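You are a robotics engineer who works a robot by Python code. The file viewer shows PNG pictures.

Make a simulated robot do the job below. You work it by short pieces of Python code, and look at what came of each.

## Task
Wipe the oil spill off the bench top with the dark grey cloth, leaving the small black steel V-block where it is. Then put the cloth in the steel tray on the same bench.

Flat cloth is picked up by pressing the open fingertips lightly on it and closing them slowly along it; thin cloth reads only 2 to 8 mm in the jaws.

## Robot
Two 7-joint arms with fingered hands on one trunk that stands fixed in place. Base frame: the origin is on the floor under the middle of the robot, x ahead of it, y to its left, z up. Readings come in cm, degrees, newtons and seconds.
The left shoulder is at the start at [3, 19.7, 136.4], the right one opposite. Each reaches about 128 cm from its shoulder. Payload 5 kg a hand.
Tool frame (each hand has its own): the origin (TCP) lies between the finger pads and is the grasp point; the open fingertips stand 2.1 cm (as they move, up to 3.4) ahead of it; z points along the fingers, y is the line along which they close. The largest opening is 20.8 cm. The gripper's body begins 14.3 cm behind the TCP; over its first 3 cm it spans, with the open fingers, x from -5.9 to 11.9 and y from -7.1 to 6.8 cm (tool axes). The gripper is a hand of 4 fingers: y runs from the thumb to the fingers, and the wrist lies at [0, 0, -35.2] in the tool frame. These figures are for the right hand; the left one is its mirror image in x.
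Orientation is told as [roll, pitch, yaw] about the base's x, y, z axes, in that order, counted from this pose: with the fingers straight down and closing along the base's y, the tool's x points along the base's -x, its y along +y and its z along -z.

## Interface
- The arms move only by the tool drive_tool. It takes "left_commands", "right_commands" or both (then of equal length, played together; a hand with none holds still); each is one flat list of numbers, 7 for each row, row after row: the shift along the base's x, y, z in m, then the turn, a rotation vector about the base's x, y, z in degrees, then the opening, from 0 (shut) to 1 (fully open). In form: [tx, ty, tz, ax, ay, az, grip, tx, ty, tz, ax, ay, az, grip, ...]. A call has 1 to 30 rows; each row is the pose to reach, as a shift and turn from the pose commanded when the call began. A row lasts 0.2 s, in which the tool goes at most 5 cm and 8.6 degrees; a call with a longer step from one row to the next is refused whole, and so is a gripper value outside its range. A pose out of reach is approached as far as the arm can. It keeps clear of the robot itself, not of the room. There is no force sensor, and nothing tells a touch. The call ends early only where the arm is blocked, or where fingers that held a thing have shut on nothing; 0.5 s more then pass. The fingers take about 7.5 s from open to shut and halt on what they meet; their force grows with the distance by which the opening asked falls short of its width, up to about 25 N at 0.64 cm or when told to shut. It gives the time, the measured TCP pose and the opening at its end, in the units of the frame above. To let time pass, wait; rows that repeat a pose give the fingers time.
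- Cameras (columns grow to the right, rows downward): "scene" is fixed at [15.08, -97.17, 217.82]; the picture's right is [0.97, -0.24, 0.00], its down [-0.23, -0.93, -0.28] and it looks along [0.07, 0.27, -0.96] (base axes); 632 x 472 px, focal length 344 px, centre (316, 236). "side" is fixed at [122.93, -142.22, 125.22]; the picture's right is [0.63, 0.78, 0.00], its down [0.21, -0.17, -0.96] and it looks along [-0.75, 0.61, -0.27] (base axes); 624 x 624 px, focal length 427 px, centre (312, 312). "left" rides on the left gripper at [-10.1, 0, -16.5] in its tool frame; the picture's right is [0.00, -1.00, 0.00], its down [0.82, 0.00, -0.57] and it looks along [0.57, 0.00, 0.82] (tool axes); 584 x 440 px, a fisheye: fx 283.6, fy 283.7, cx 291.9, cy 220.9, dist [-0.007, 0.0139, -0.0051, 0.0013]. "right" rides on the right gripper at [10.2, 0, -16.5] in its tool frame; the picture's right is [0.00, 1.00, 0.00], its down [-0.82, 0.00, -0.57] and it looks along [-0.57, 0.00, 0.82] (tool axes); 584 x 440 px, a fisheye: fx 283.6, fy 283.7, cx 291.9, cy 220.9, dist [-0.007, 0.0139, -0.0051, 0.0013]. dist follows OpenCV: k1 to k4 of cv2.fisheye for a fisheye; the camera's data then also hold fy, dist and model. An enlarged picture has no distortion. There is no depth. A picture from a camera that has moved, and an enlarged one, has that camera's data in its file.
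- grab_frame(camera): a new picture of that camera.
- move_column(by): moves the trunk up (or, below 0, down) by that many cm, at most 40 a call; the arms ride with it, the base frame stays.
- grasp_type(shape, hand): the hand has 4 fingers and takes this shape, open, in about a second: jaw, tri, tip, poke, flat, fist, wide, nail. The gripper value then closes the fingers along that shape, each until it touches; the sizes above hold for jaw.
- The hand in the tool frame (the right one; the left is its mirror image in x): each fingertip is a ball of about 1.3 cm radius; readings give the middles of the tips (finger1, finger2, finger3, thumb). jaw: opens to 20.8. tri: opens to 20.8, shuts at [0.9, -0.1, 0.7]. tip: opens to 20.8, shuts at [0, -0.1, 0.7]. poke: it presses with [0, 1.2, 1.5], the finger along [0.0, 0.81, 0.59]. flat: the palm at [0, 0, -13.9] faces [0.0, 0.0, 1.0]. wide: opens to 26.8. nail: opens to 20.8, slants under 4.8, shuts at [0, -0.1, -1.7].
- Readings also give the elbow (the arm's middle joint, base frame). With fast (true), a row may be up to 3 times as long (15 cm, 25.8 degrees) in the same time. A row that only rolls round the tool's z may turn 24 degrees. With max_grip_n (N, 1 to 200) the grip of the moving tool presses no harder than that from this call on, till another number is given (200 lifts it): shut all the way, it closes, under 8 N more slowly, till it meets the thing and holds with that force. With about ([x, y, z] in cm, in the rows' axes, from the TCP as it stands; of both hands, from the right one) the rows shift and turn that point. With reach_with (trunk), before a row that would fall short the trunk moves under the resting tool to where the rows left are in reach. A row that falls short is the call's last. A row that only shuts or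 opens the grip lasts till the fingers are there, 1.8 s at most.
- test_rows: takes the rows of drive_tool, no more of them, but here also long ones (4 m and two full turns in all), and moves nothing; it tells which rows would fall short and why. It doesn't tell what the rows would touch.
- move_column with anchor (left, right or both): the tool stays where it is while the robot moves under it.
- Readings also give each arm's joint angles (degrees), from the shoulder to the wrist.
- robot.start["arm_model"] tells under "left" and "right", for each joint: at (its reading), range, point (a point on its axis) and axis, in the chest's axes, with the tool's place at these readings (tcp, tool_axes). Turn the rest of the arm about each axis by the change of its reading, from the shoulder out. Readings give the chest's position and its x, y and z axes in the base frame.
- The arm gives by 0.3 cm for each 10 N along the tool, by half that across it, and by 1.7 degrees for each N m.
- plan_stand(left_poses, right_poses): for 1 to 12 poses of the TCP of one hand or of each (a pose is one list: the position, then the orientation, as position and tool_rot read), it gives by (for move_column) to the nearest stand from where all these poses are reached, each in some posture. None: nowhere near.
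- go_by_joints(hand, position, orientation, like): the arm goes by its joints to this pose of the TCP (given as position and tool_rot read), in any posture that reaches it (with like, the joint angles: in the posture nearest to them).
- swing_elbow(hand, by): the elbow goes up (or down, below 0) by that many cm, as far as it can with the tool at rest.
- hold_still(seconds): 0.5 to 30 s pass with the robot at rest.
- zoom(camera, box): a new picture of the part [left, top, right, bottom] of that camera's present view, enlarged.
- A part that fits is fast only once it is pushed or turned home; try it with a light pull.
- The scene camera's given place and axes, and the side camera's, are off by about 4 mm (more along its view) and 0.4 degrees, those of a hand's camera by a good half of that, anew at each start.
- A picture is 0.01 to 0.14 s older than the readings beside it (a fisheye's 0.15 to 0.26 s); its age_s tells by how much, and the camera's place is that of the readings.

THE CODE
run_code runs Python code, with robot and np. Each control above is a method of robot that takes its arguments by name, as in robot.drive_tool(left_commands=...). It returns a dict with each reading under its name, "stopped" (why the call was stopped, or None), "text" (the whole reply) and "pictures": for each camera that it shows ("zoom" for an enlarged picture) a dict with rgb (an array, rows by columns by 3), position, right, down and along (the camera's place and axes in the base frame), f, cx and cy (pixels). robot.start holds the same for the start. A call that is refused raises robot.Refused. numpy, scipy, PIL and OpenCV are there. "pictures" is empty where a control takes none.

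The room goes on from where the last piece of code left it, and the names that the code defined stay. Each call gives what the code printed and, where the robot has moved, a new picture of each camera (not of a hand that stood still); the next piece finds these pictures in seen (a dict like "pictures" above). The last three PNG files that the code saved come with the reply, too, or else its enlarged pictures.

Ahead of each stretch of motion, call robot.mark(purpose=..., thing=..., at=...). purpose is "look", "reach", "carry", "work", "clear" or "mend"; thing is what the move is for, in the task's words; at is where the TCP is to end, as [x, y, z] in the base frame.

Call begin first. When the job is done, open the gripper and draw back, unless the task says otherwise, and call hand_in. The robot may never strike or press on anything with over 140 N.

Request:
begin()

```text
The code runs in /workdir/runs/start0.
time: 0.0
left_position: [71.98, -7.19, 107.4]
left_tool_rot: [0.0, 0.2, -0.1]
left_opening: 20.79
left_shape: jaw
left_fingertips: [[-3.67, 11.72, 0.83], [0.06, 11.76, 0.72], [3.59, 11.72, 0.83], [0.04, -12.04, 0.6]]
left_joint angles: [-34.2, 53.2, -19.5, 85.2, -4.1, 50.5, 114.0]
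left_elbow: [37.5, 7.91, 167.77]
right_position: [54.69, -71.11, 107.88]
right_tool_rot: [-0.1, 0.1, 0.0]
right_opening: 20.76
right_shape: jaw
right_fingertips: [[3.65, 11.59, 0.92], [0.01, 11.61, 0.91], [-3.7, 11.55, 0.88], [0.01, -11.9, 0.64]]
right_joint angles: [40.3, 29.0, -1.9, 86.9, -17.8, 51.6, -122.3]
right_elbow: [23.53, -49.94, 167.41]
trunk travel left (down, up): [-21.6, 27.4]
chest position: [0.58, -0.42, 136.15]
chest axes: [[1.0, -0.0002, -0.0039], [0.0002, 1.0, 0.0027], [0.0039, -0.0027, 1.0]]
at 0 s; pictures: scene, right, left, side
```

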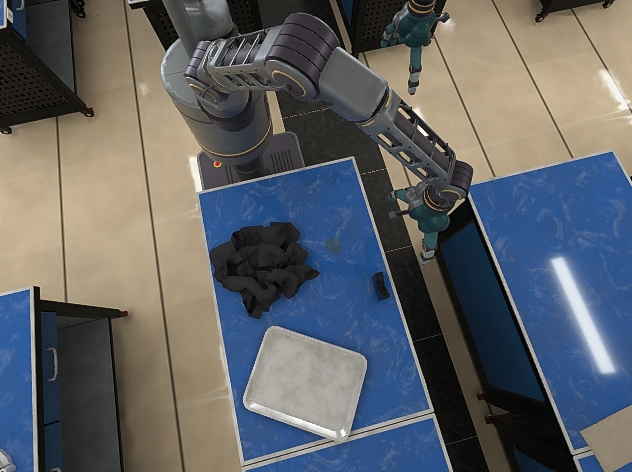

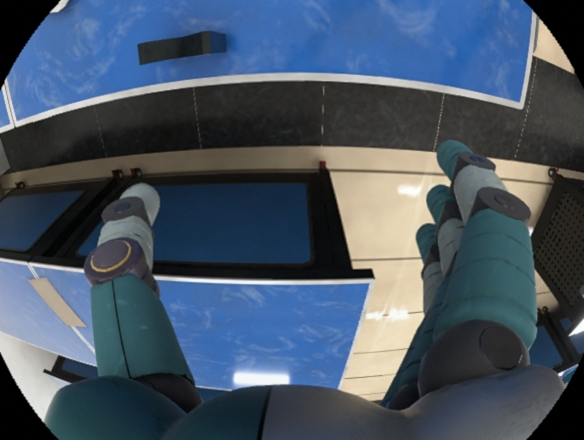

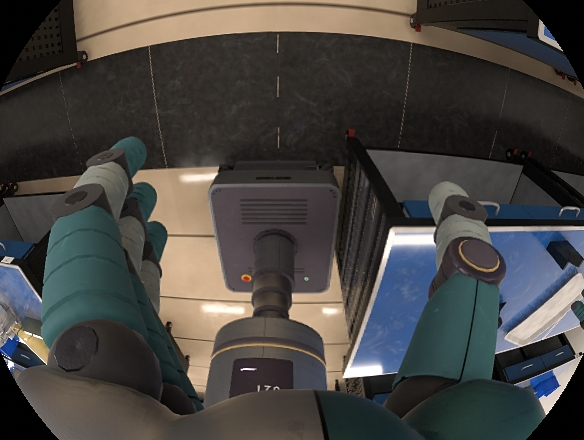

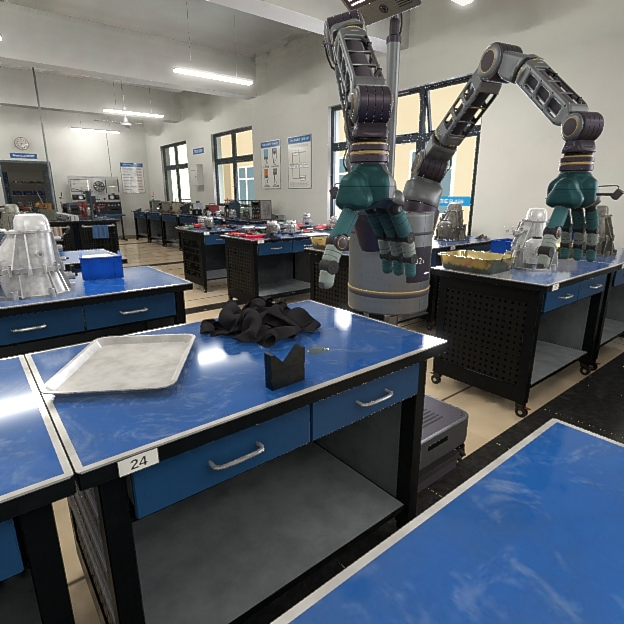

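```python
from PIL import Image
import cv2
print(robot.start.keys())
for k,v in robot.start['pictures'].items():
    print(k,{a:b for a,b in v.items() if a!='rgb'})
print(robot.start['arm_model'])
z1=robot.zoom(camera='scene',box=[190,150,440,400])['pictures']['zoom']
z2=robot.zoom(camera='scene',box=[295,205,400,310])['pictures']['zoom']
z3=robot.zoom(camera='side',box=[180,260,380,410])['pictures']['zoom']
for i,z in enumerate([z1,z2,z3]):
    Image.fromarray(z['rgb']).save(f'z{i}.png'); print(z['rgb'].shape,{a:b for a,b in z.items() if a!='rgb'})
```

```text
dict_keys(['stopped', 'text', 'time', 'left_position', 'left_tool_rot', 'left_opening', 'left_shape', 'left_fingertips', 'left_joint angles', 'left_elbow', 'right_position', 'right_tool_rot', 'right_opening', 'right_shape', 'right_fingertips', 'right_joint angles', 'right_elbow', 'trunk travel left (down, up)', 'chest position', 'chest axes', 'pictures', 'arm_model'])
scene {'position': array([ 15.08, -97.17, 217.82]), 'right': array([ 0.9703, -0.242 ,  0.    ]), 'down': array([-0.2325, -0.9324, -0.2767]), 'along': array([ 0.067 ,  0.2685, -0.9609]), 'f': 344.2, 'cx': 316.0, 'cy': 236.0, 'age_s': 0.076}
right {'position': array([ 44.65, -71.22, 124.35]), 'right': array([4.2e-03, 1.0e+00, 3.0e-04]), 'down': array([ 0.8204, -0.0036,  0.5717]), 'along': array([ 0.5717, -0.0023, -0.8204]), 'f': 283.6, 'cx': 291.9, 'cy': 220.9, 'fy': 283.7, 'dist': array([-0.007 ,  0.0139, -0.0051,  0.0013]), 'model': 'fisheye', 'age_s': 0.168}
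left {'position': array([ 81.92,  -7.13, 123.89]), 'right': array([ 0.0045, -1.    , -0.0011]), 'down': array([-0.8192, -0.0042,  0.5733]), 'along': array([-0.5733, -0.0017, -0.8193]), 'f': 283.6, 'cx': 291.9, 'cy': 220.9, 'fy': 283.7, 'dist': array([-0.007 ,  0.0139, -0.0051,  0.0013]), 'model': 'fisheye', 'age_s': 0.224}
side {'position': array([ 122.93, -142.22,  125.22]), 'right': array([0.6302, 0.7764, 0.    ]), 'down': array([ 0.2109, -0.1712, -0.9624]), 'along': array([-0.7472,  0.6065, -0.2716]), 'f': 426.9, 'cx': 312.0, 'cy': 312.0, 'age_s': 0.09}
{'left': {'at': [-34.19, 53.19, -19.46, 85.25, -4.05, 50.53, 113.99], 'range': [[-129.0, 129.0], [-84.0, 118.0], [-147.0, 147.0], [2.0, 147.0], [-164.0, 164.0], [-115.0, 115.0], [-172.0, 172.0]], 'point': [[2.54, 13.91, -16.58], [2.47, 20.06, 0.13], [11.94, 16.97, 10.47], [36.85, 8.46, 31.6], [49.48, 3.17, 26.05], [70.79, -6.35, 7.15], [70.83, -6.38, 0.15]], 'axis': [[-0.0036, 0.3454, 0.9385], [0.5631, 0.7762, -0.2835], [-0.6595, 0.2153, -0.7202], [0.365, 0.9293, -0.0563], [-0.7096, 0.3168, 0.6294], [0.4066, 0.9136, -0.0015], [-0.0068, 0.0046, 1.0]], 'slides': [False, False, False, False, False, False, False], 'tcp': [71.02, -6.51, -28.07], 'tool_axes': [[-1.0, 0.0001, -0.0068], [0.0001, 1.0, -0.0046], [0.0068, -0.0046, -1.0]]}, 'right': {'at': [40.33, 29.01, -1.87, 86.94, -17.8, 51.57, -122.28], 'range': [[-129.0, 129.0], [-84.0, 118.0], [-147.0, 147.0], [2.0, 147.0], [-164.0, 164.0], [-115.0, 115.0], [-172.0, 172.0]], 'point': [[2.54, -13.26, -16.5], [2.47, -19.32, 0.23], [7.74, -27.83, 10.52], [22.82, -49.36, 31.71], [33.67, -57.77, 26.25], [53.68, -70.42, 7.78], [53.73, -70.46, 0.78]], 'axis': [[0.0036, 0.3404, -0.9403], [0.6462, 0.7168, 0.262], [0.367, -0.5928, 0.7169], [0.6676, 0.7045, 0.2408], [0.6664, -0.4213,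 -0.6151], [0.5342, 0.8454, -0.0002], [0.0067, -0.0045, -1.0]], 'slides': [False, False, False, False, False, False, False], 'tcp': [53.92, -70.58, -27.43], 'tool_axes': [[-1.0, 0.0001, -0.0067], [0.0002, 1.0, -0.0045], [0.0067, -0.0045, -1.0]]}}
(472, 632, 3) {'position': array([ 15.08, -97.17, 217.82]), 'right': array([ 0.9703, -0.242 ,  0.    ]), 'down': array([-0.2325, -0.9324, -0.2767]), 'along': array([ 0.067 ,  0.2685, -0.9609]), 'f': 649.9, 'cx': 317.9, 'cy': 162.4, 'age_s': 0.076}
(472, 632, 3) {'position': array([ 15.08, -97.17, 217.82]), 'right': array([ 0.9703, -0.242 ,  0.    ]), 'down': array([-0.2325, -0.9324, -0.2767]), 'along': array([ 0.067 ,  0.2685, -0.9609]), 'f': 1547.4, 'cx': 174.4, 'cy': 139.4, 'age_s': 0.076}
(624, 624, 3) {'position': array([ 122.93, -142.22,  125.22]), 'right': array([0.6302, 0.7764, 0.    ]), 'down': array([ 0.2109, -0.1712, -0.9624]), 'along': array([-0.7472,  0.6065, -0.2716]), 'f': 1332.0, 'cx': 411.8, 'cy': 240.2, 'age_s': 0.09}
at 0 s; pictures: z0.png, z1.png, z2.png
```

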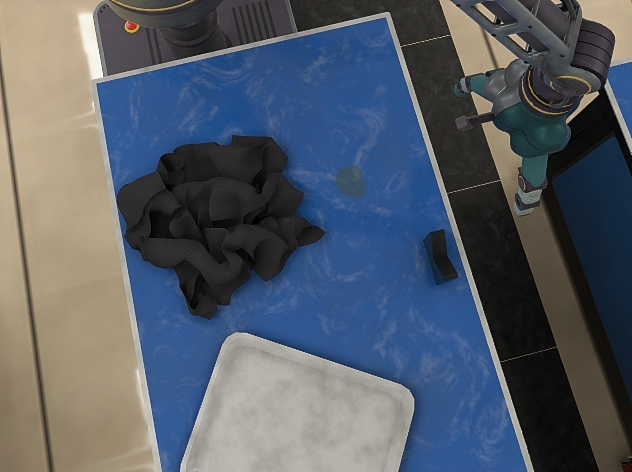

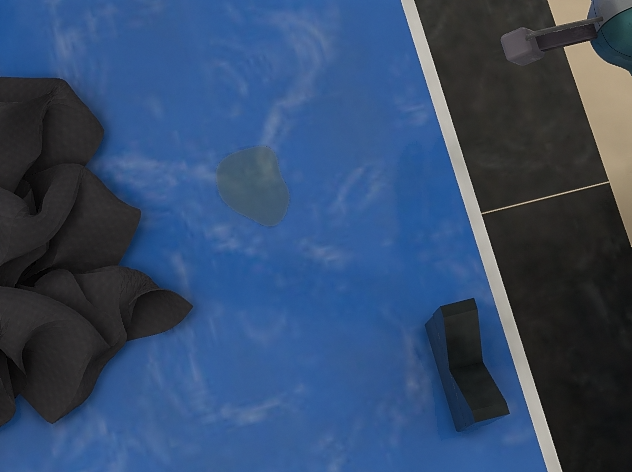

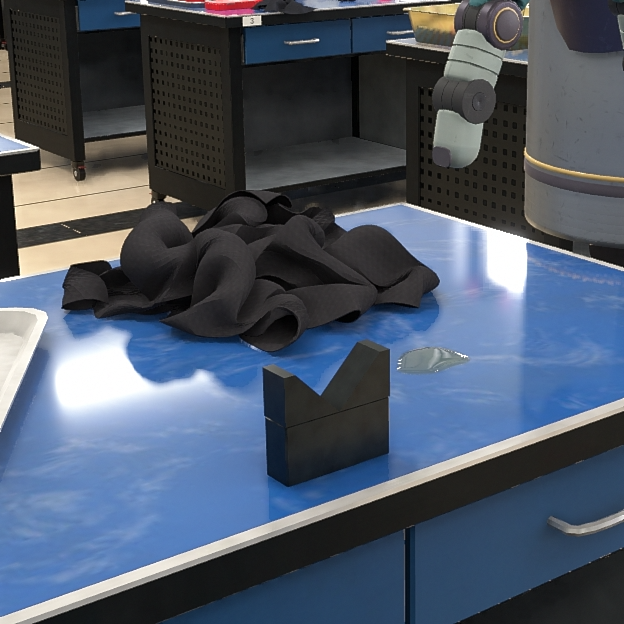

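```python
P=robot.start['pictures']
def ray(c,u,v):
    if c.get('model')=='fisheye':
        K=np.array([[c['f'],0,c['cx']],[0,c['fy'],c['cy']],[0,0,1]])
        p=cv2.fisheye.undistortPoints(np.array([[[u,v]]],float),K,np.array(c['dist'],float))[0,0]
        x,y=p
    else:
        x=(u-c['cx'])/c['f']; y=(v-c['cy'])/c['f']
    d=np.array(c['along'])+x*np.array(c['right'])+y*np.array(c['down'])
    return np.array(c['position'],float),d/np.linalg.norm(d)
def tri(*obs):
    A=np.zeros((3,3));b=np.zeros(3);rs=[]
    for c,u,v in obs:
        o,d=ray(c,u,v);M=np.eye(3)-np.outer(d,d);A+=M;b+=M@o;rs.append((o,M))
    p=np.linalg.solve(A,b)
    return p.round(2),[round(float(np.linalg.norm(M@(p-o))),2) for o,M in rs]
def onz(c,u,v,z):
    o,d=ray(c,u,v);return (o+d*(z-o[2])/d[2]).round(2)
def proj(c,p):
    q=np.array(p,float)-c['position']
    x,y,z=q@c['right'],q@c['down'],q@c['along']
    if c.get('model')=='fisheye':
        r=np.hypot(x,y);th=np.arctan2(r,z);k=c['dist']
        td=th*(1+k[0]*th**2+k[1]*th**4+k[2]*th**6+k[3]*th**8)
        return np.array([c['cx']+c['f']*td*x/r,c['cy']+c['fy']*td*y/r])
    return np.array([c['cx']+c['f']*x/z,c['cy']+c['f']*y/z])
S,D=P['scene'],P['side']
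print(tri((z1,389,13),(D,447,341)))
print(tri((z1,92,80),(z3,403,203)))
print(tri((S,434,412),(D,75,474)))
print(tri((S,241,465),(D,25,354)))
print('corner w right',tri((z1,389,13),(D,447,341),(P['right'],523,108)))
print('spill',tri((z2,254,186),(z3,432,360)))
print('vb',tri((z2,474,298),(z3,390,349)),tri((z2,509,413),(z3,284,378)),tri((z2,457,431),(z3,268,476)))
print('cloth tip',tri((z2,192,307),(z3,285,330)))
z4=robot.zoom(camera='scene',box=[200,210,330,325])['pictures']['zoom']
z5=robot.zoom(camera='side',box=[190,270,330,370])['pictures']['zoom']
z6=robot.zoom(camera='side',box=[30,290,210,420])['pictures']['zoom']
for i,z in enumerate([z4,z5,z6]):
    im=z['rgb']
    if i<2: im=(255*(im/255.)**0.55).astype(np.uint8)
    Image.fromarray(im).resize((im.shape[1]*3//2,im.shape[0]*3//2),Image.LANCZOS).save(f'z{i}.png')
```

```text
(array([ 49.92, -26.83,  79.13]), [0.24, 0.24])
(array([-21.21, -26.59,  78.65]), [0.21, 0.21])
(array([  50.23, -134.01,   79.59]), [0.32, 0.32])
(array([ -21.16, -133.56,   79.27]), [0.19, 0.19])
corner w right (array([ 49.64, -26.52,  79.22]), [0.46, 0.37, 0.58])
spill (array([ 30.72, -64.69,  79.26]), [0.13, 0.13])
vb (array([ 45.13, -80.92,  88.41]), [0.29, 0.29]) (array([ 45.1 , -90.89,  88.44]), [0.34, 0.34]) (array([ 42.31, -90.81,  79.37]), [0.32, 0.32])
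cloth tip (array([ 22.  , -75.19,  82.37]), [0.61, 0.61])
at 0 s; pictures: z0.png, z1.png, z2.png
```

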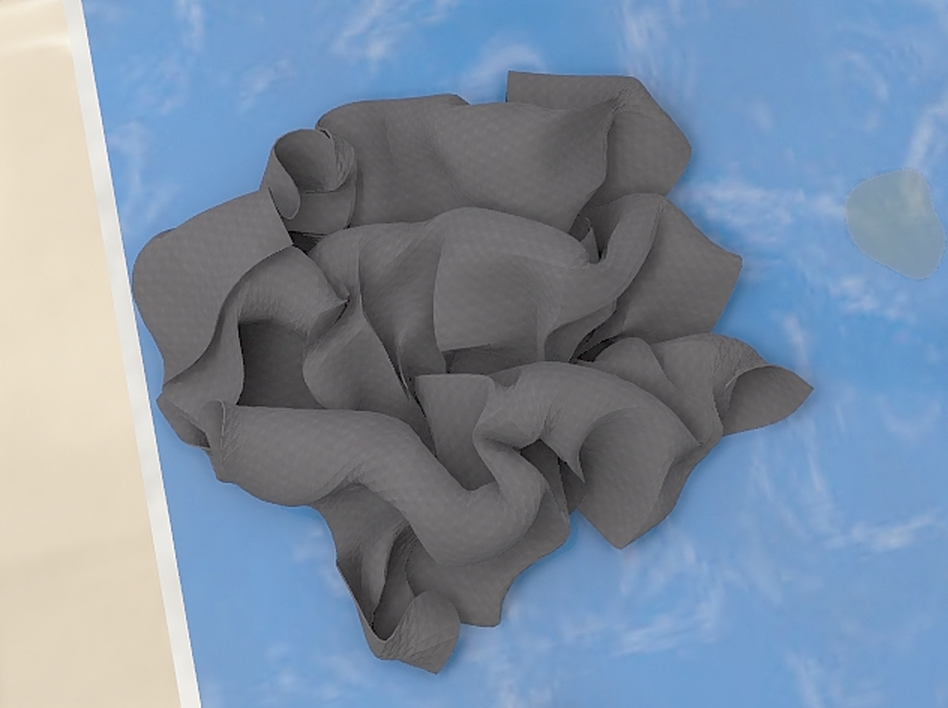

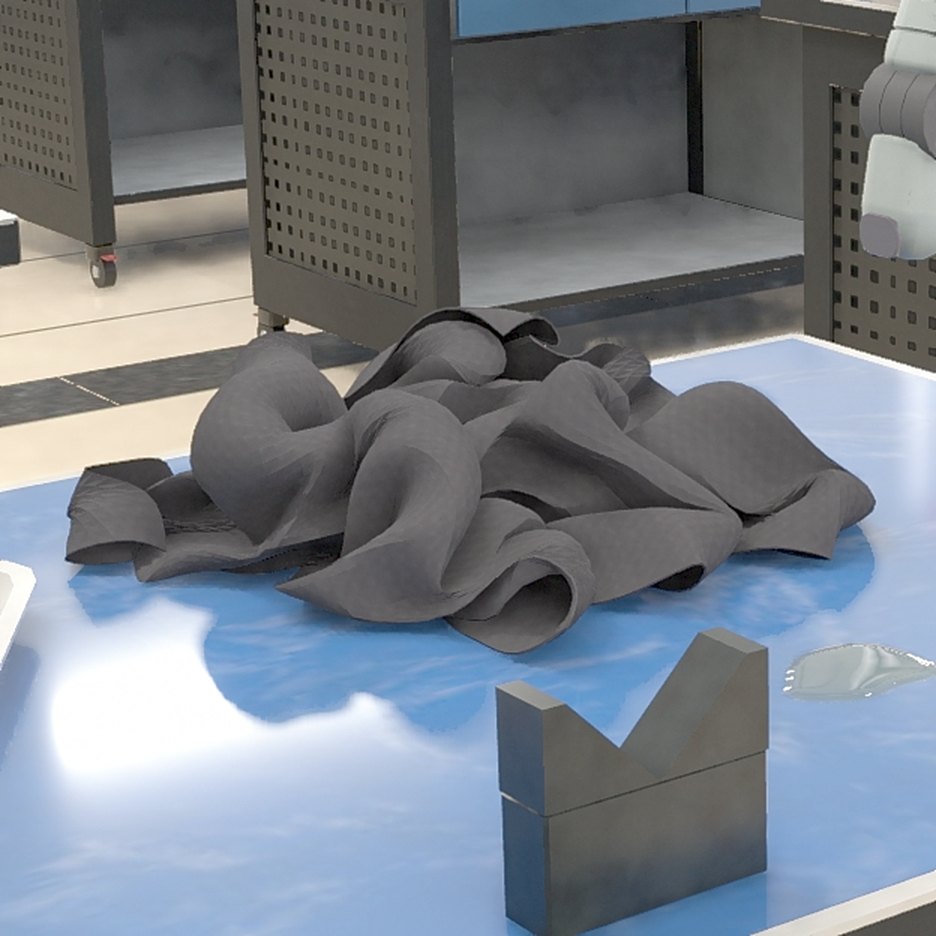

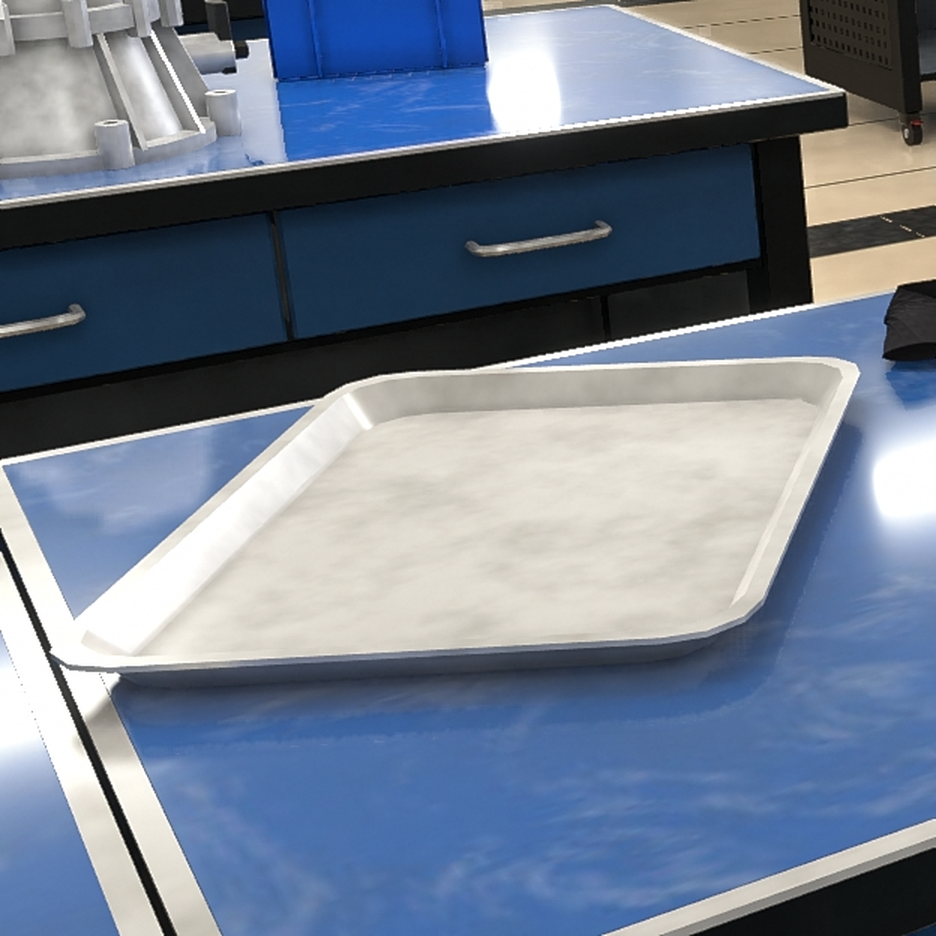

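```python
ZB=79.2
def topview(c,z,x0=-30,x1=60,y0=-140,y1=-20,s=8,gamma=0.7,grid=True):
    xs=np.arange(x0,x1,1/s);ys=np.arange(y1,y0,-1/s)
    X,Y=np.meshgrid(xs,ys)
    q=np.stack([X,Y,np.full_like(X,z)],-1)-c['position']
    zz=q@c['along'];u=c['cx']+c['f']*(q@c['right'])/zz;v=c['cy']+c['f']*(q@c['down'])/zz
    im=cv2.remap(c['rgb'],(u-0.5).astype(np.float32),(v-0.5).astype(np.float32),cv2.INTER_CUBIC)
    im=(255*(im/255.)**gamma).astype(np.uint8).copy()
    if grid:
        for x in range(int(np.ceil(x0/10))*10,x1,10):
            cv2.line(im,(int((x-x0)*s),0),(int((x-x0)*s),im.shape[0]),(255,255,0),1);cv2.putText(im,str(x),(int((x-x0)*s)+2,12),0,0.45,(255,0,0),1)
        for y in range(int(np.ceil(y0/10))*10,y1,10):
            cv2.line(im,(0,int((y1-y)*s)),(im.shape[1],int((y1-y)*s)),(255,255,0),1);cv2.putText(im,str(y),(2,int((y1-y)*s)-2),0,0.45,(255,0,0),1)
    return im
zb=robot.zoom(camera='scene',box=[150,170,450,450])['pictures']['zoom']
Image.fromarray(topview(zb,ZB+2)).save('t.png')
k=1/1.5
print('corner',tri((z4,510*k,72*k),(z5,830*k,558*k)))
print('corner2',tri((z4,620*k,547*k),(z5,277*k,588*k)))
print('peak mid',tri((z4,450*k,215*k),(z5,575*k,363*k)))
print('peak 2',tri((z4,520*k,385*k),(z5,385*k,393*k)))
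print('peak 3',tri((z4,390*k,440*k),(z5,265*k,370*k)))
print('peak 4',tri((z4,470*k,135*k),(z5,725*k,383*k)))
for uv in [(272,324),(369,356),(346,444),(241,405)]: print(onz(S,*uv,ZB+2.7))
print(tri((S,273,326),(z6,850*k,362*k)),tri((S,344,441),(z6,52*k,655*k)))
```

```text
corner (array([  7.17, -46.56,  74.72]), [0.54, 0.54])
corner2 (array([  7.9 , -81.41,  80.7 ]), [0.18, 0.18])
peak mid (array([  2.06, -59.59,  87.03]), [0.72, 0.72])
peak 2 (array([  4.06, -71.89,  87.97]), [1.06, 1.06])
peak 3 (array([ -4.54, -73.53,  87.68]), [1.37, 1.37])
peak 4 (array([  4.77, -53.07,  85.13]), [0.39, 0.39])
[ -0.27 -89.13  81.9 ]
[  32.48 -109.23   81.9 ]
[  16.41 -135.25   81.9 ]
[ -16.97 -114.1    81.9 ]
(array([ -0.22, -90.24,  81.57]), [0.34, 0.34]) (array([  15.96, -134.35,   81.83]), [0.15, 0.15])
at 0 s; pictures: t.png
```

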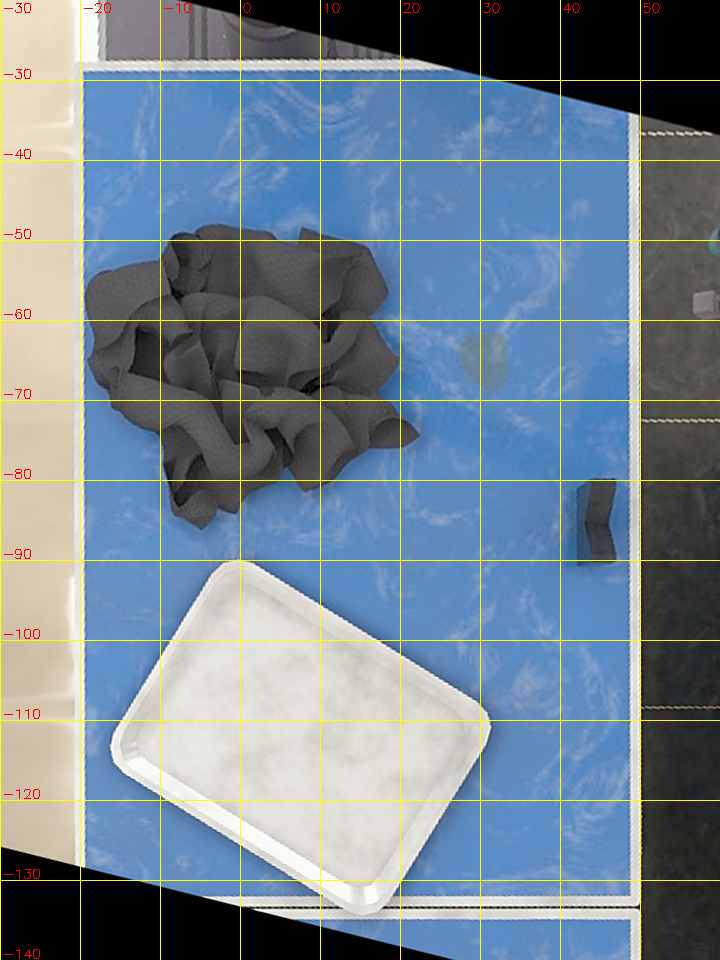

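```python
from scipy.spatial.transform import Rotation as Rot, Slerp
from scipy.interpolate import PchipInterpolator, CubicSpline
def R_(rpy): return Rot.from_euler('xyz',rpy,degrees=True)
cmd={'p':np.array(robot.start['right_position'],float),'R':R_([0,0,0]),'g':1.0}
def mkrows(poses):
    rows=[]
    for p,R,g in poses:
        rows+=list((np.array(p,float)-cmd['p'])/100)+list((R*cmd['R'].inv()).as_rotvec(degrees=True))+[float(np.clip(g,0,1))]
    return [float(x) for x in rows]
def steps(poses):
    pp,RR=cmd['p'],cmd['R'];a=[];b=[]
    for p,R,g in poses:
        a.append(np.linalg.norm(np.array(p)-pp));b.append(np.degrees((R*RR.inv()).magnitude()));pp,RR=np.array(p),R
    return len(poses),round(max(a),2),round(max(b),2)
def show(r):
    for k in ['stopped','time','right_position','right_tool_rot','right_opening','right_fingertips','right_joint angles','right_elbow','chest position']:
        print(k,r.get(k))
def go(poses,**kw):
    print('steps',steps(poses))
    r=robot.drive_tool(right_commands=mkrows(poses),**kw)
    if r['stopped'] is None:
        cmd['p']=np.array(poses[-1][0],float);cmd['R']=poses[-1][1];cmd['g']=poses[-1][2]
    else:
        print(r['text']);cmd['p']=np.array(r['right_position'],float);cmd['R']=R_(r['right_tool_rot'])
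    show(r);print('cmd',cmd['p'].round(2));return r
def test(poses):
    r=robot.test_rows(right_commands=mkrows(poses));print(r['text']);return r
def bez(pts,t):
    pts=[np.array(p,float) for p in pts]
    while len(pts)>1: pts=[a*(1-t)+b*t for a,b in zip(pts[:-1],pts[1:])]
    return pts[0]
def ease(t): return t*t*(3-2*t)
def curve(ctrl,R1,g1,n,p0=None,R0=None,g0=None,rot_end=1.0):
    p0=cmd['p'] if p0 is None else p0;R0=cmd['R'] if R0 is None else R0;g0=cmd['g'] if g0 is None else g0
    ts=np.linspace(0,1,400);Q=np.array([bez([p0]+list(ctrl),t) for t in ts])
    s=np.r_[0,np.cumsum(np.linalg.norm(np.diff(Q,axis=0),axis=1))];s/=s[-1]
    sl=Slerp([0,1],Rot.concatenate([R0,R1]));out=[]
    for i in range(1,n+1):
        e=ease(i/n);t=np.interp(e,s,ts)
        out.append((bez([p0]+list(ctrl),t),sl(min(1,e/rot_end)),g0+(g1-g0)*e))
    return out
test([([1,-66,98],R_([0,0,-20]),1),([1,-66,82],R_([0,0,-20]),1)])
test([([1,-66,98],R_([0,0,-20]),1),([1,-66,82],R_([0,0,-20]),1),([36,-65,81.5],R_([0,0,-5]),1),([20,-65,120],R_([0,0,-20]),1),([7.5,-112,120],R_([-25,0,-40]),1),([7.5,-112,86],R_([-25,0,-40]),1)])
print(robot.plan_stand(right_poses=[[1,-66,82,0,0,-20],[7.5,-112,86,0,0,-45],[7.5,-112,115,0,0,-45]])['text'])
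```

```text
every row is in reach
right fingertips at the last pose, as now bent (base frame): [[1.4, -53.8, 81.3], [4.9, -55.0, 81.3], [8.4, -56.3, 81.3], [-3.1, -77.1, 81.6]]
every row is in reach
right fingertips at the last pose, as now bent (base frame): [[11.1, -101.8, 80.4], [14.0, -104.2, 80.4], [16.8, -106.6, 80.4], [0.4, -120.4, 90.7]]
by: None
at 0 s; pictures: scene, side
```

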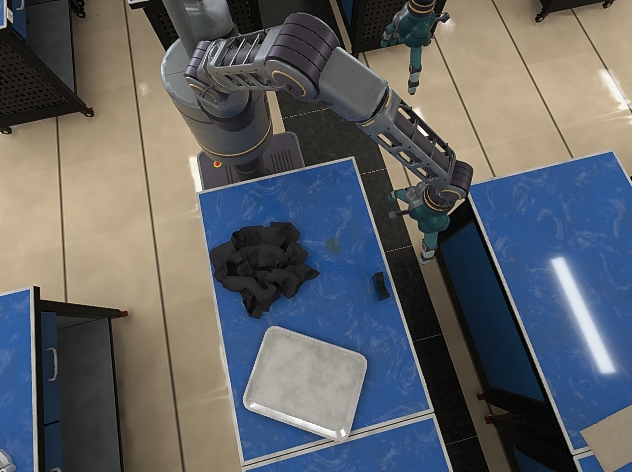

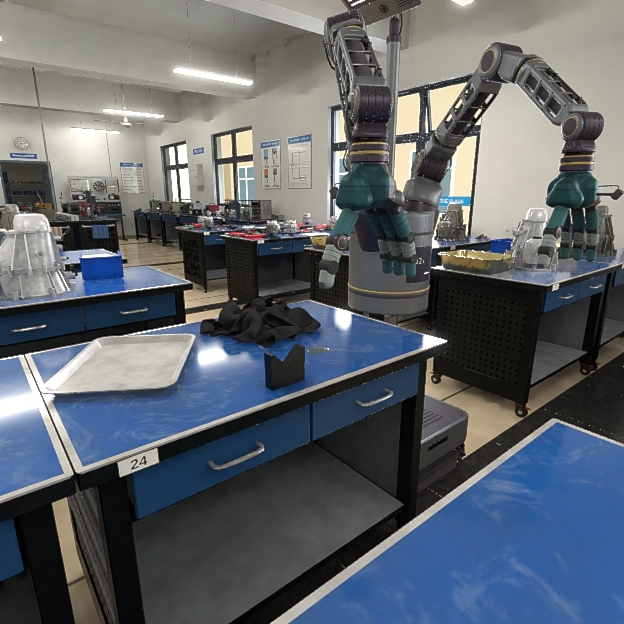

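```python
robot.mark(purpose='reach',thing='dark grey cloth',at=[1.5,-65.5,82.3])
r=go(curve([[20,-67,108],[1.5,-65.5,106],[1.5,-65.5,95]],R_([0,0,-20]),1,20))
```

```text
steps (20, np.float64(4.39), np.float64(1.5))
stopped None
time 5.2
right_position [1.47, -65.52, 95.17]
right_tool_rot [0.3, 0.1, -20.0]
right_opening 20.76
right_fingertips [[3.65, 11.59, 0.92], [0.01, 11.61, 0.91], [-3.7, 11.55, 0.88], [0.01, -11.9, 0.64]]
right_joint angles [93.2, 15.5, 0.8, 131.2, 3.5, 13.3, -165.9]
right_elbow [2.03, -51.23, 173.03]
chest position [0.26, -0.3, 136.27]
cmd [  1.5 -65.5  95. ]
at 5 s; pictures: scene, right, side
```

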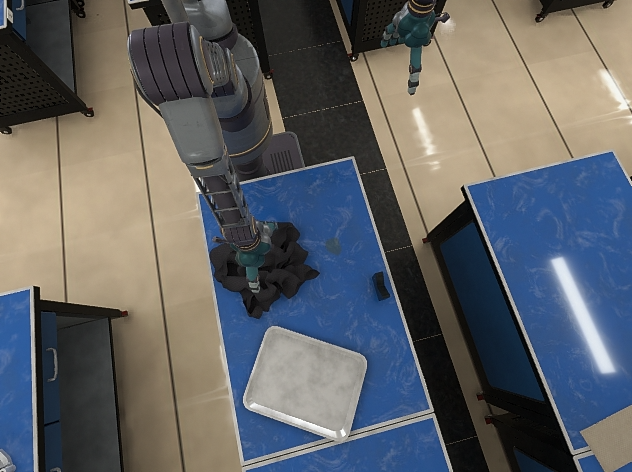

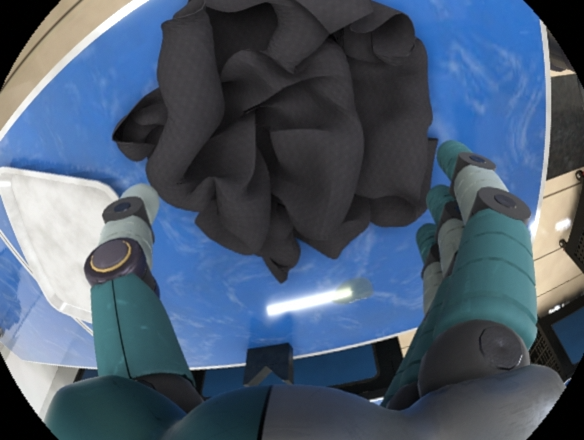

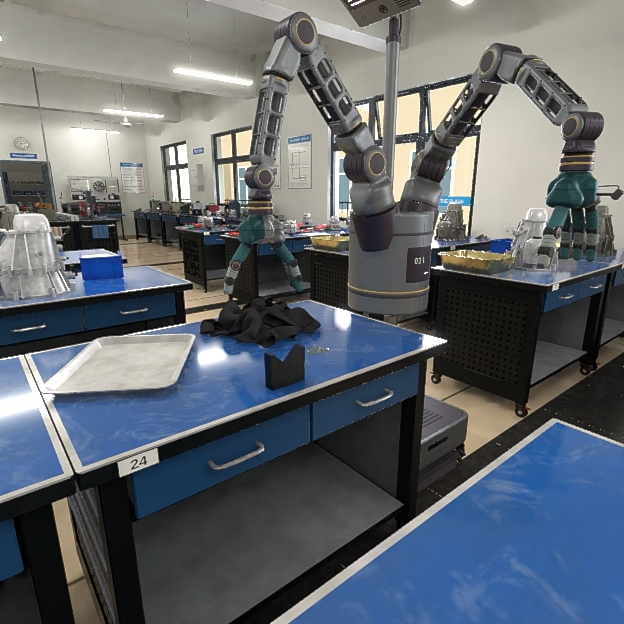

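```python
H1=seen['right']
im=(255*(H1['rgb']/255.)**0.6).astype(np.uint8)
im=cv2.resize(im,None,fx=2,fy=2,interpolation=cv2.INTER_CUBIC)
Rt=lambda R:R.as_matrix()@np.diag([-1,1,-1])
for t in r['right_fingertips']:
    for z,col in [(80.5,(255,0,0)),(86,(0,255,0))]:
        p=cmd['p']+Rt(cmd['R'])@np.array(t);p[2]=z
        cv2.circle(im,tuple((proj(H1,p)*2).astype(int)),5,col,-1)
for p in [[30.7,-64.7,79.2],[42.3,-90.8,79.2],[42.3,-80.9,79.2],[7.9,-81.4,80.7]]+[[x,-26.7,79.2] for x in range(-20,50,10)]+[[50,y,79.2] for y in range(-130,-20,10)]+[[-21.2,y,79.2] for y in range(-130,-20,10)]:
    cv2.circle(im,tuple((proj(H1,p)*2).astype(int)),3,(255,0,255),-1)
Image.fromarray(im).save('t.png')
h2=robot.zoom(camera='right',box=[230,250,400,380])['pictures']['zoom']
Image.fromarray(h2['rgb']).save('z0.png')
print(tri((z2,254,186),(z3,432,360),(H1,354,291)))
```

```text
(array([ 30.79, -64.75,  79.39]), [0.14, 0.18, 0.11])
at 5 s; pictures: t.png, z0.png
```

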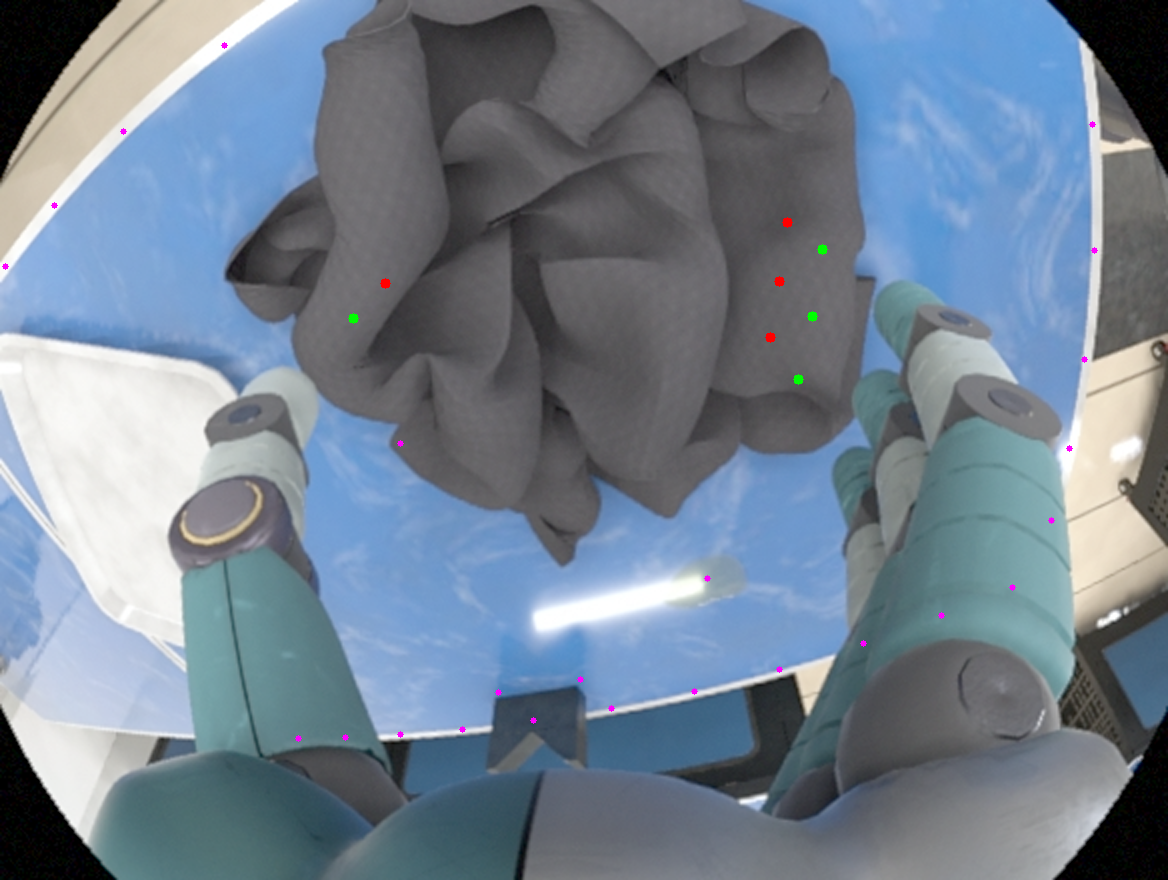

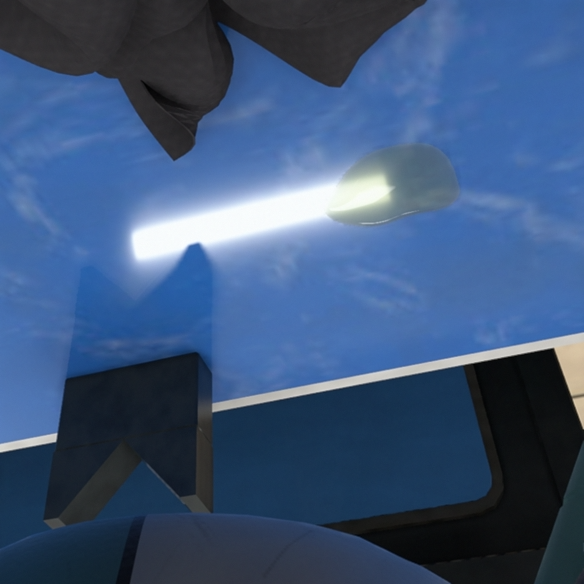

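```python
robot.mark(purpose='reach',thing='dark grey cloth',at=[1.5,-65.5,82.5])
Rg=R_([0,0,-22])
ahead=lambda g:2.15+1.25*4*g*(1-g)
poses=curve([[1.5,-65.5,ZB+1.0+ahead(1)]],Rg,1,10)
for i in range(1,21):
    g=1-i/40;poses.append(([1.5,-65.5,ZB+1.0+ahead(g)],Rg,g))
r=go(poses)
if r['stopped'] is None:
    poses=[]
    for i in range(21,41):
        g=1-i/40;poses.append(([1.5,-65.5,ZB+1.0+ahead(max(g,0.1))],Rg,g))
    poses+=[poses[-1]]*2
    r=go(poses)
def look(b1=[200,190,410,340],b2=[180,240,380,400],gam=0.6):
    a=robot.zoom(camera='scene',box=b1)['pictures']['zoom'];b=robot.zoom(camera='side',box=b2)['pictures']['zoom']
    for i,z in enumerate([a,b]):
        im=(255*(z['rgb']/255.)**gam).astype(np.uint8)
        Image.fromarray(im).resize((im.shape[1]*3//2,im.shape[0]*3//2),Image.LANCZOS).save(f'z{i}.png')
    return a,b
a,b=look()
```

```text
steps (30, np.float64(1.87), np.float64(0.3))
stopped None
time 14.4
right_position [1.55, -65.44, 83.7]
right_tool_rot [0.2, 0.2, -21.6]
right_opening 8.17
right_fingertips [[3.6, 5.41, 0.79], [0.01, 5.41, 0.82], [-3.73, 5.41, 0.8], [0.0, -5.44, 0.53]]
right_joint angles [94.4, 30.7, 2.7, 127.2, -14.3, 2.2, -146.4]
right_elbow [1.28, -59.51, 163.4]
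chest position [0.26, -0.34, 136.25]
cmd [  1.5 -65.5  83.6]
steps (22, np.float64(0.1), np.float64(0.0))
stopped None
time 21.2
right_position [1.43, -65.46, 83.23]
right_tool_rot [0.3, 0.0, -21.6]
right_opening 1.7
right_fingertips [[3.69, 1.61, 0.62], [0.04, 2.11, 0.76], [-3.72, 1.85, 0.7], [-0.02, -1.62, 0.22]]
right_joint angles [94.7, 31.4, 2.9, 126.9, -14.6, 1.9, -146.3]
right_elbow [0.94, -59.6, 162.92]
chest position [0.26, -0.28, 136.25]
cmd [  1.5 -65.5  82.8]
at 21 s; pictures: scene, right, side, z0.png, z1.png
```

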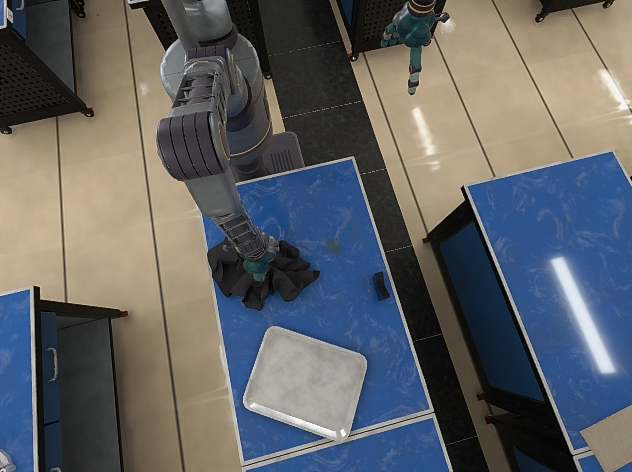

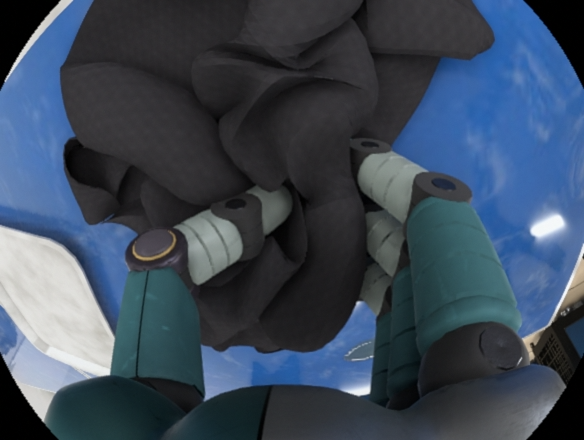

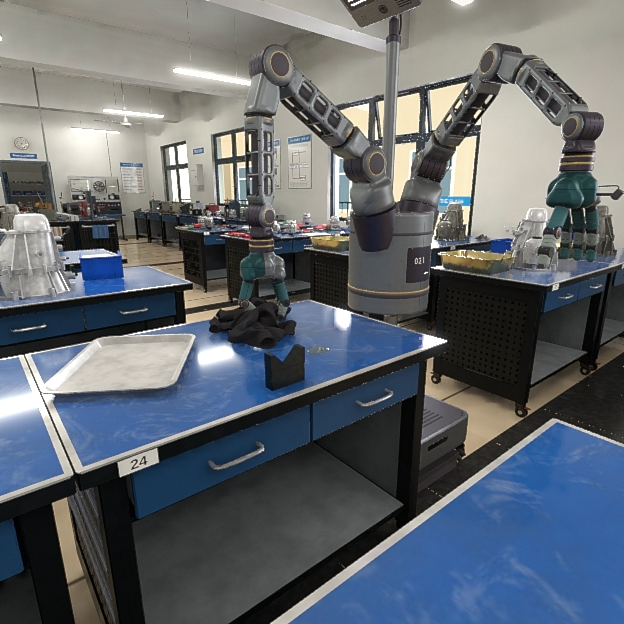

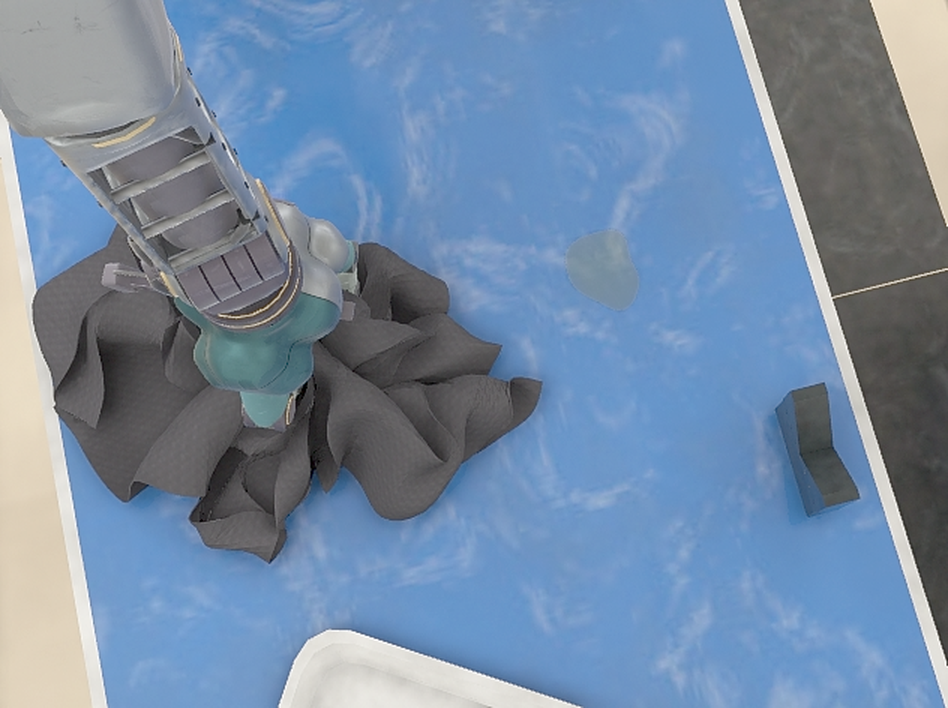

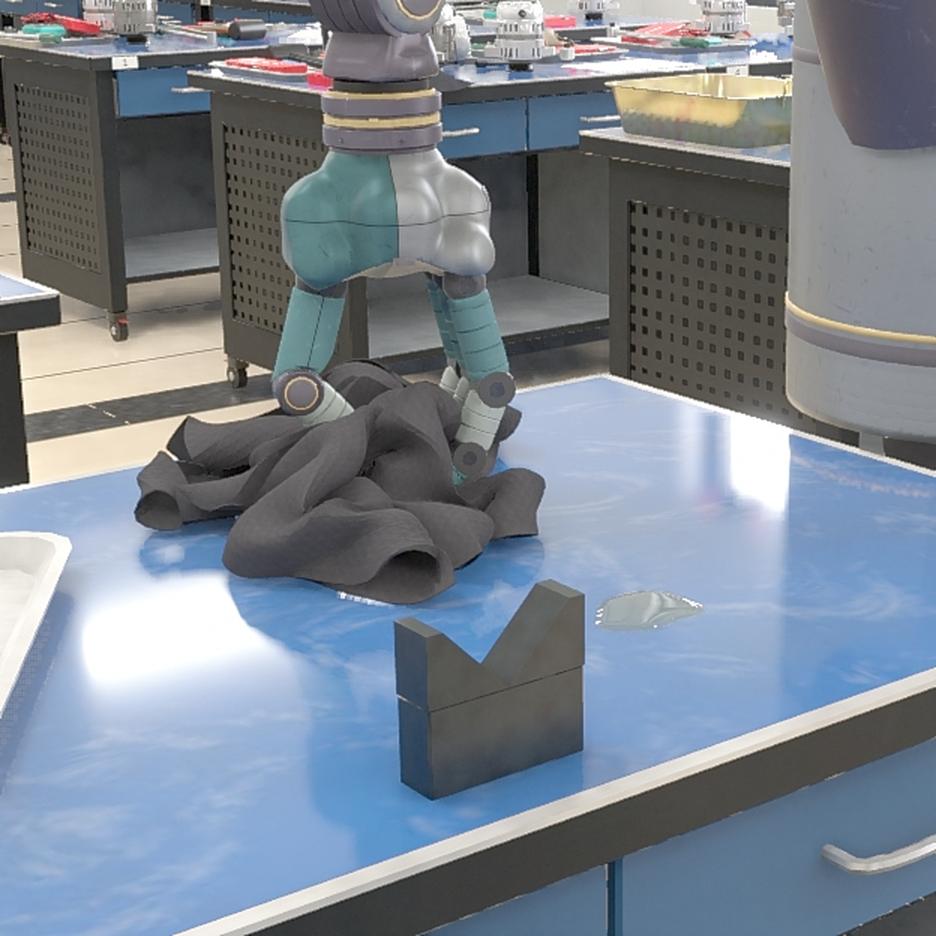

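```python
robot.mark(purpose='carry',thing='dark grey cloth',at=[30.7,-64.7,83])
r=go(curve([[1.5,-65.5,97],[8,-63.5,102]],R_([0,0,-22]),0,12))
a,b=look(b2=[170,220,380,400])
```

```text
steps (12, np.float64(2.61), np.float64(0.0))
stopped None
time 24.1
right_position [7.91, -63.49, 102.11]
right_tool_rot [0.1, 0.3, -21.8]
right_opening 1.13
right_fingertips [[3.72, 1.34, 0.66], [-0.01, 1.86, 0.85], [-3.62, 1.61, 0.66], [-0.01, -1.48, 0.29]]
right_joint angles [93.4, 5.8, 10.4, 134.2, -9.8, 20.5, -142.9]
right_elbow [3.15, -44.27, 177.37]
chest position [0.29, -0.31, 136.24]
cmd [  8.  -63.5 102. ]
at 24 s; pictures: scene, right, side, z0.png, z1.png
```

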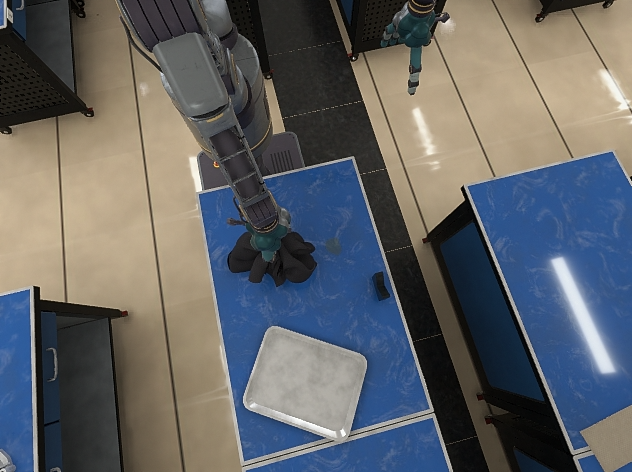

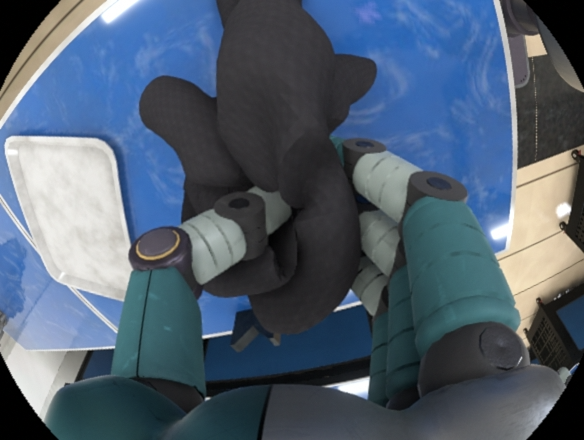

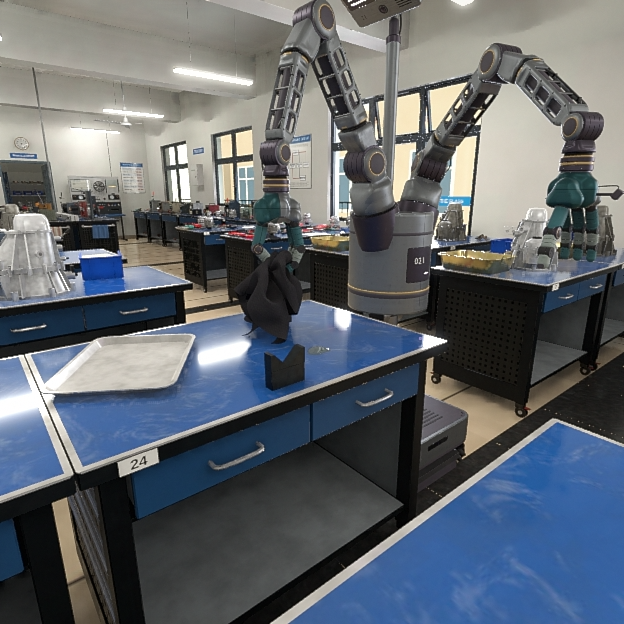

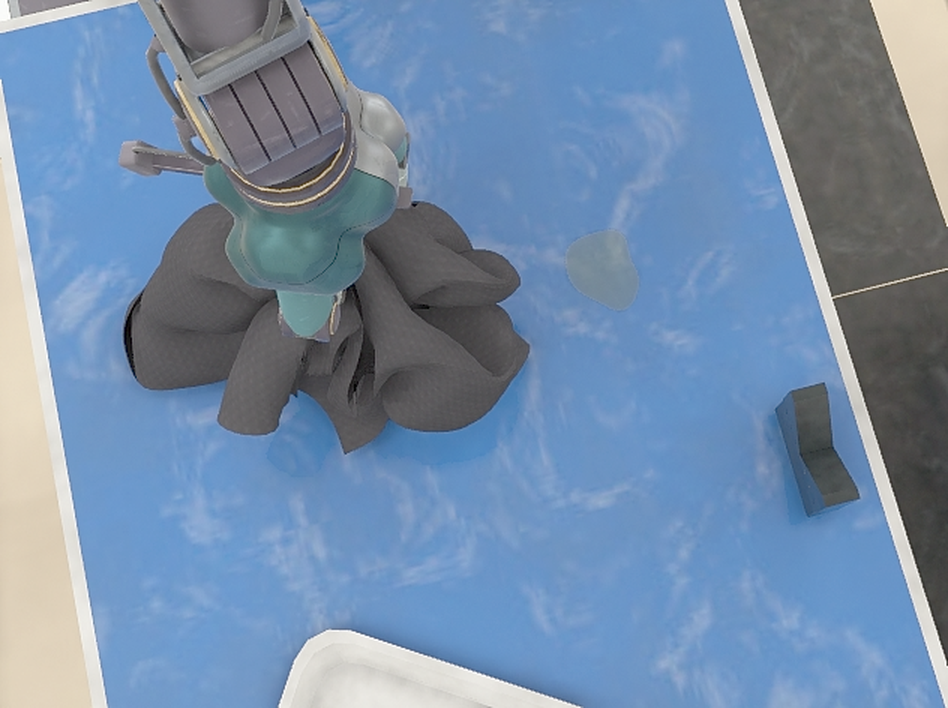

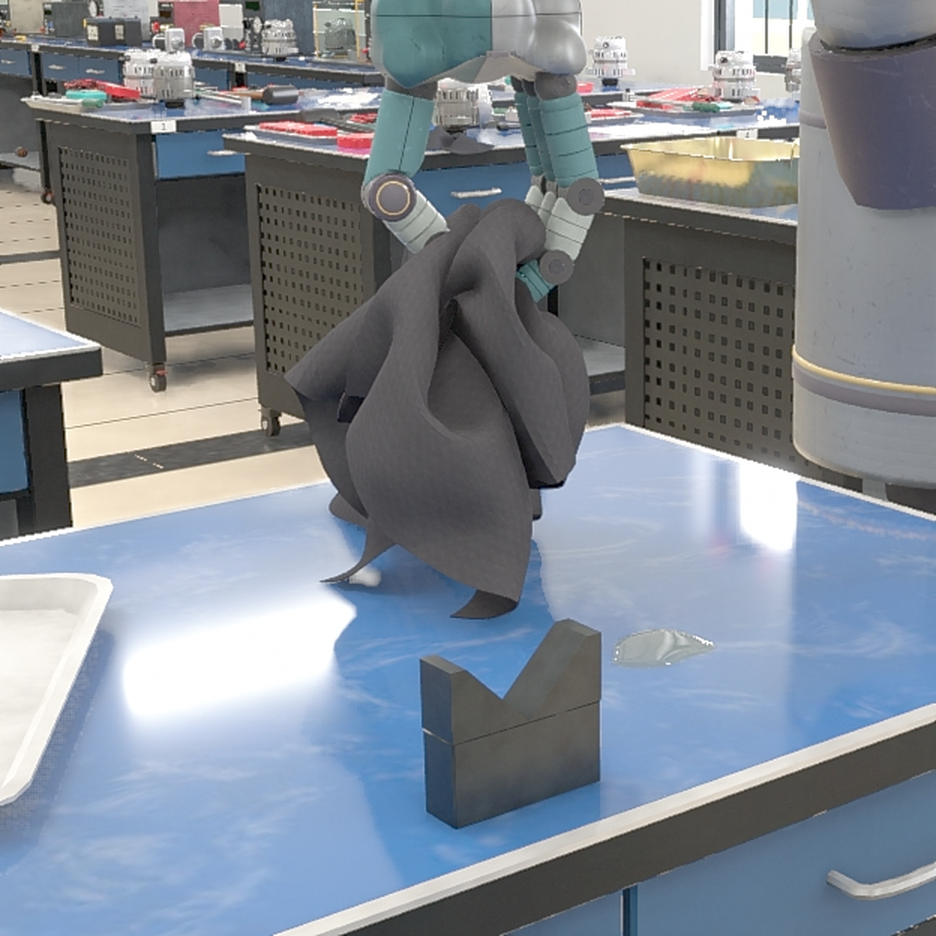

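```python
poses=curve([[18,-57,105],[25,-59,96],[30.7,-64.7,84.5]],R_([0,0,0]),0,18)
t=test(poses)
if 'every row is in reach' in t['text']:
    robot.mark(purpose='carry',thing='dark grey cloth',at=[30.7,-64.7,84.5])
    r=go(poses)
    a,b=look(b1=[240,180,420,330],b2=[220,240,400,410])
```

```text
every row is in reach
right fingertips at the last pose, as now bent (base frame): [[26.9, -63.3, 84.1], [30.6, -62.8, 83.9], [34.3, -63.0, 84.0], [30.6, -66.0, 84.4]]
steps (18, np.float64(2.74), np.float64(1.83))
stopped None
time 29.7
right_position [30.52, -64.73, 84.81]
right_tool_rot [0.1, -0.1, -0.3]
right_opening 1.09
right_fingertips [[3.72, 1.34, 0.66], [-0.01, 1.86, 0.85], [-3.71, 1.49, 0.71], [-0.01, -1.48, 0.29]]
right_joint angles [62.4, 33.8, 2.6, 118.4, -47.8, 14.9, -105.0]
right_elbow [17.3, -57.34, 162.25]
chest position [0.5, -0.4, 136.25]
cmd [ 30.7 -64.7  84.5]
at 30 s; pictures: scene, right, side, z0.png, z1.png
```

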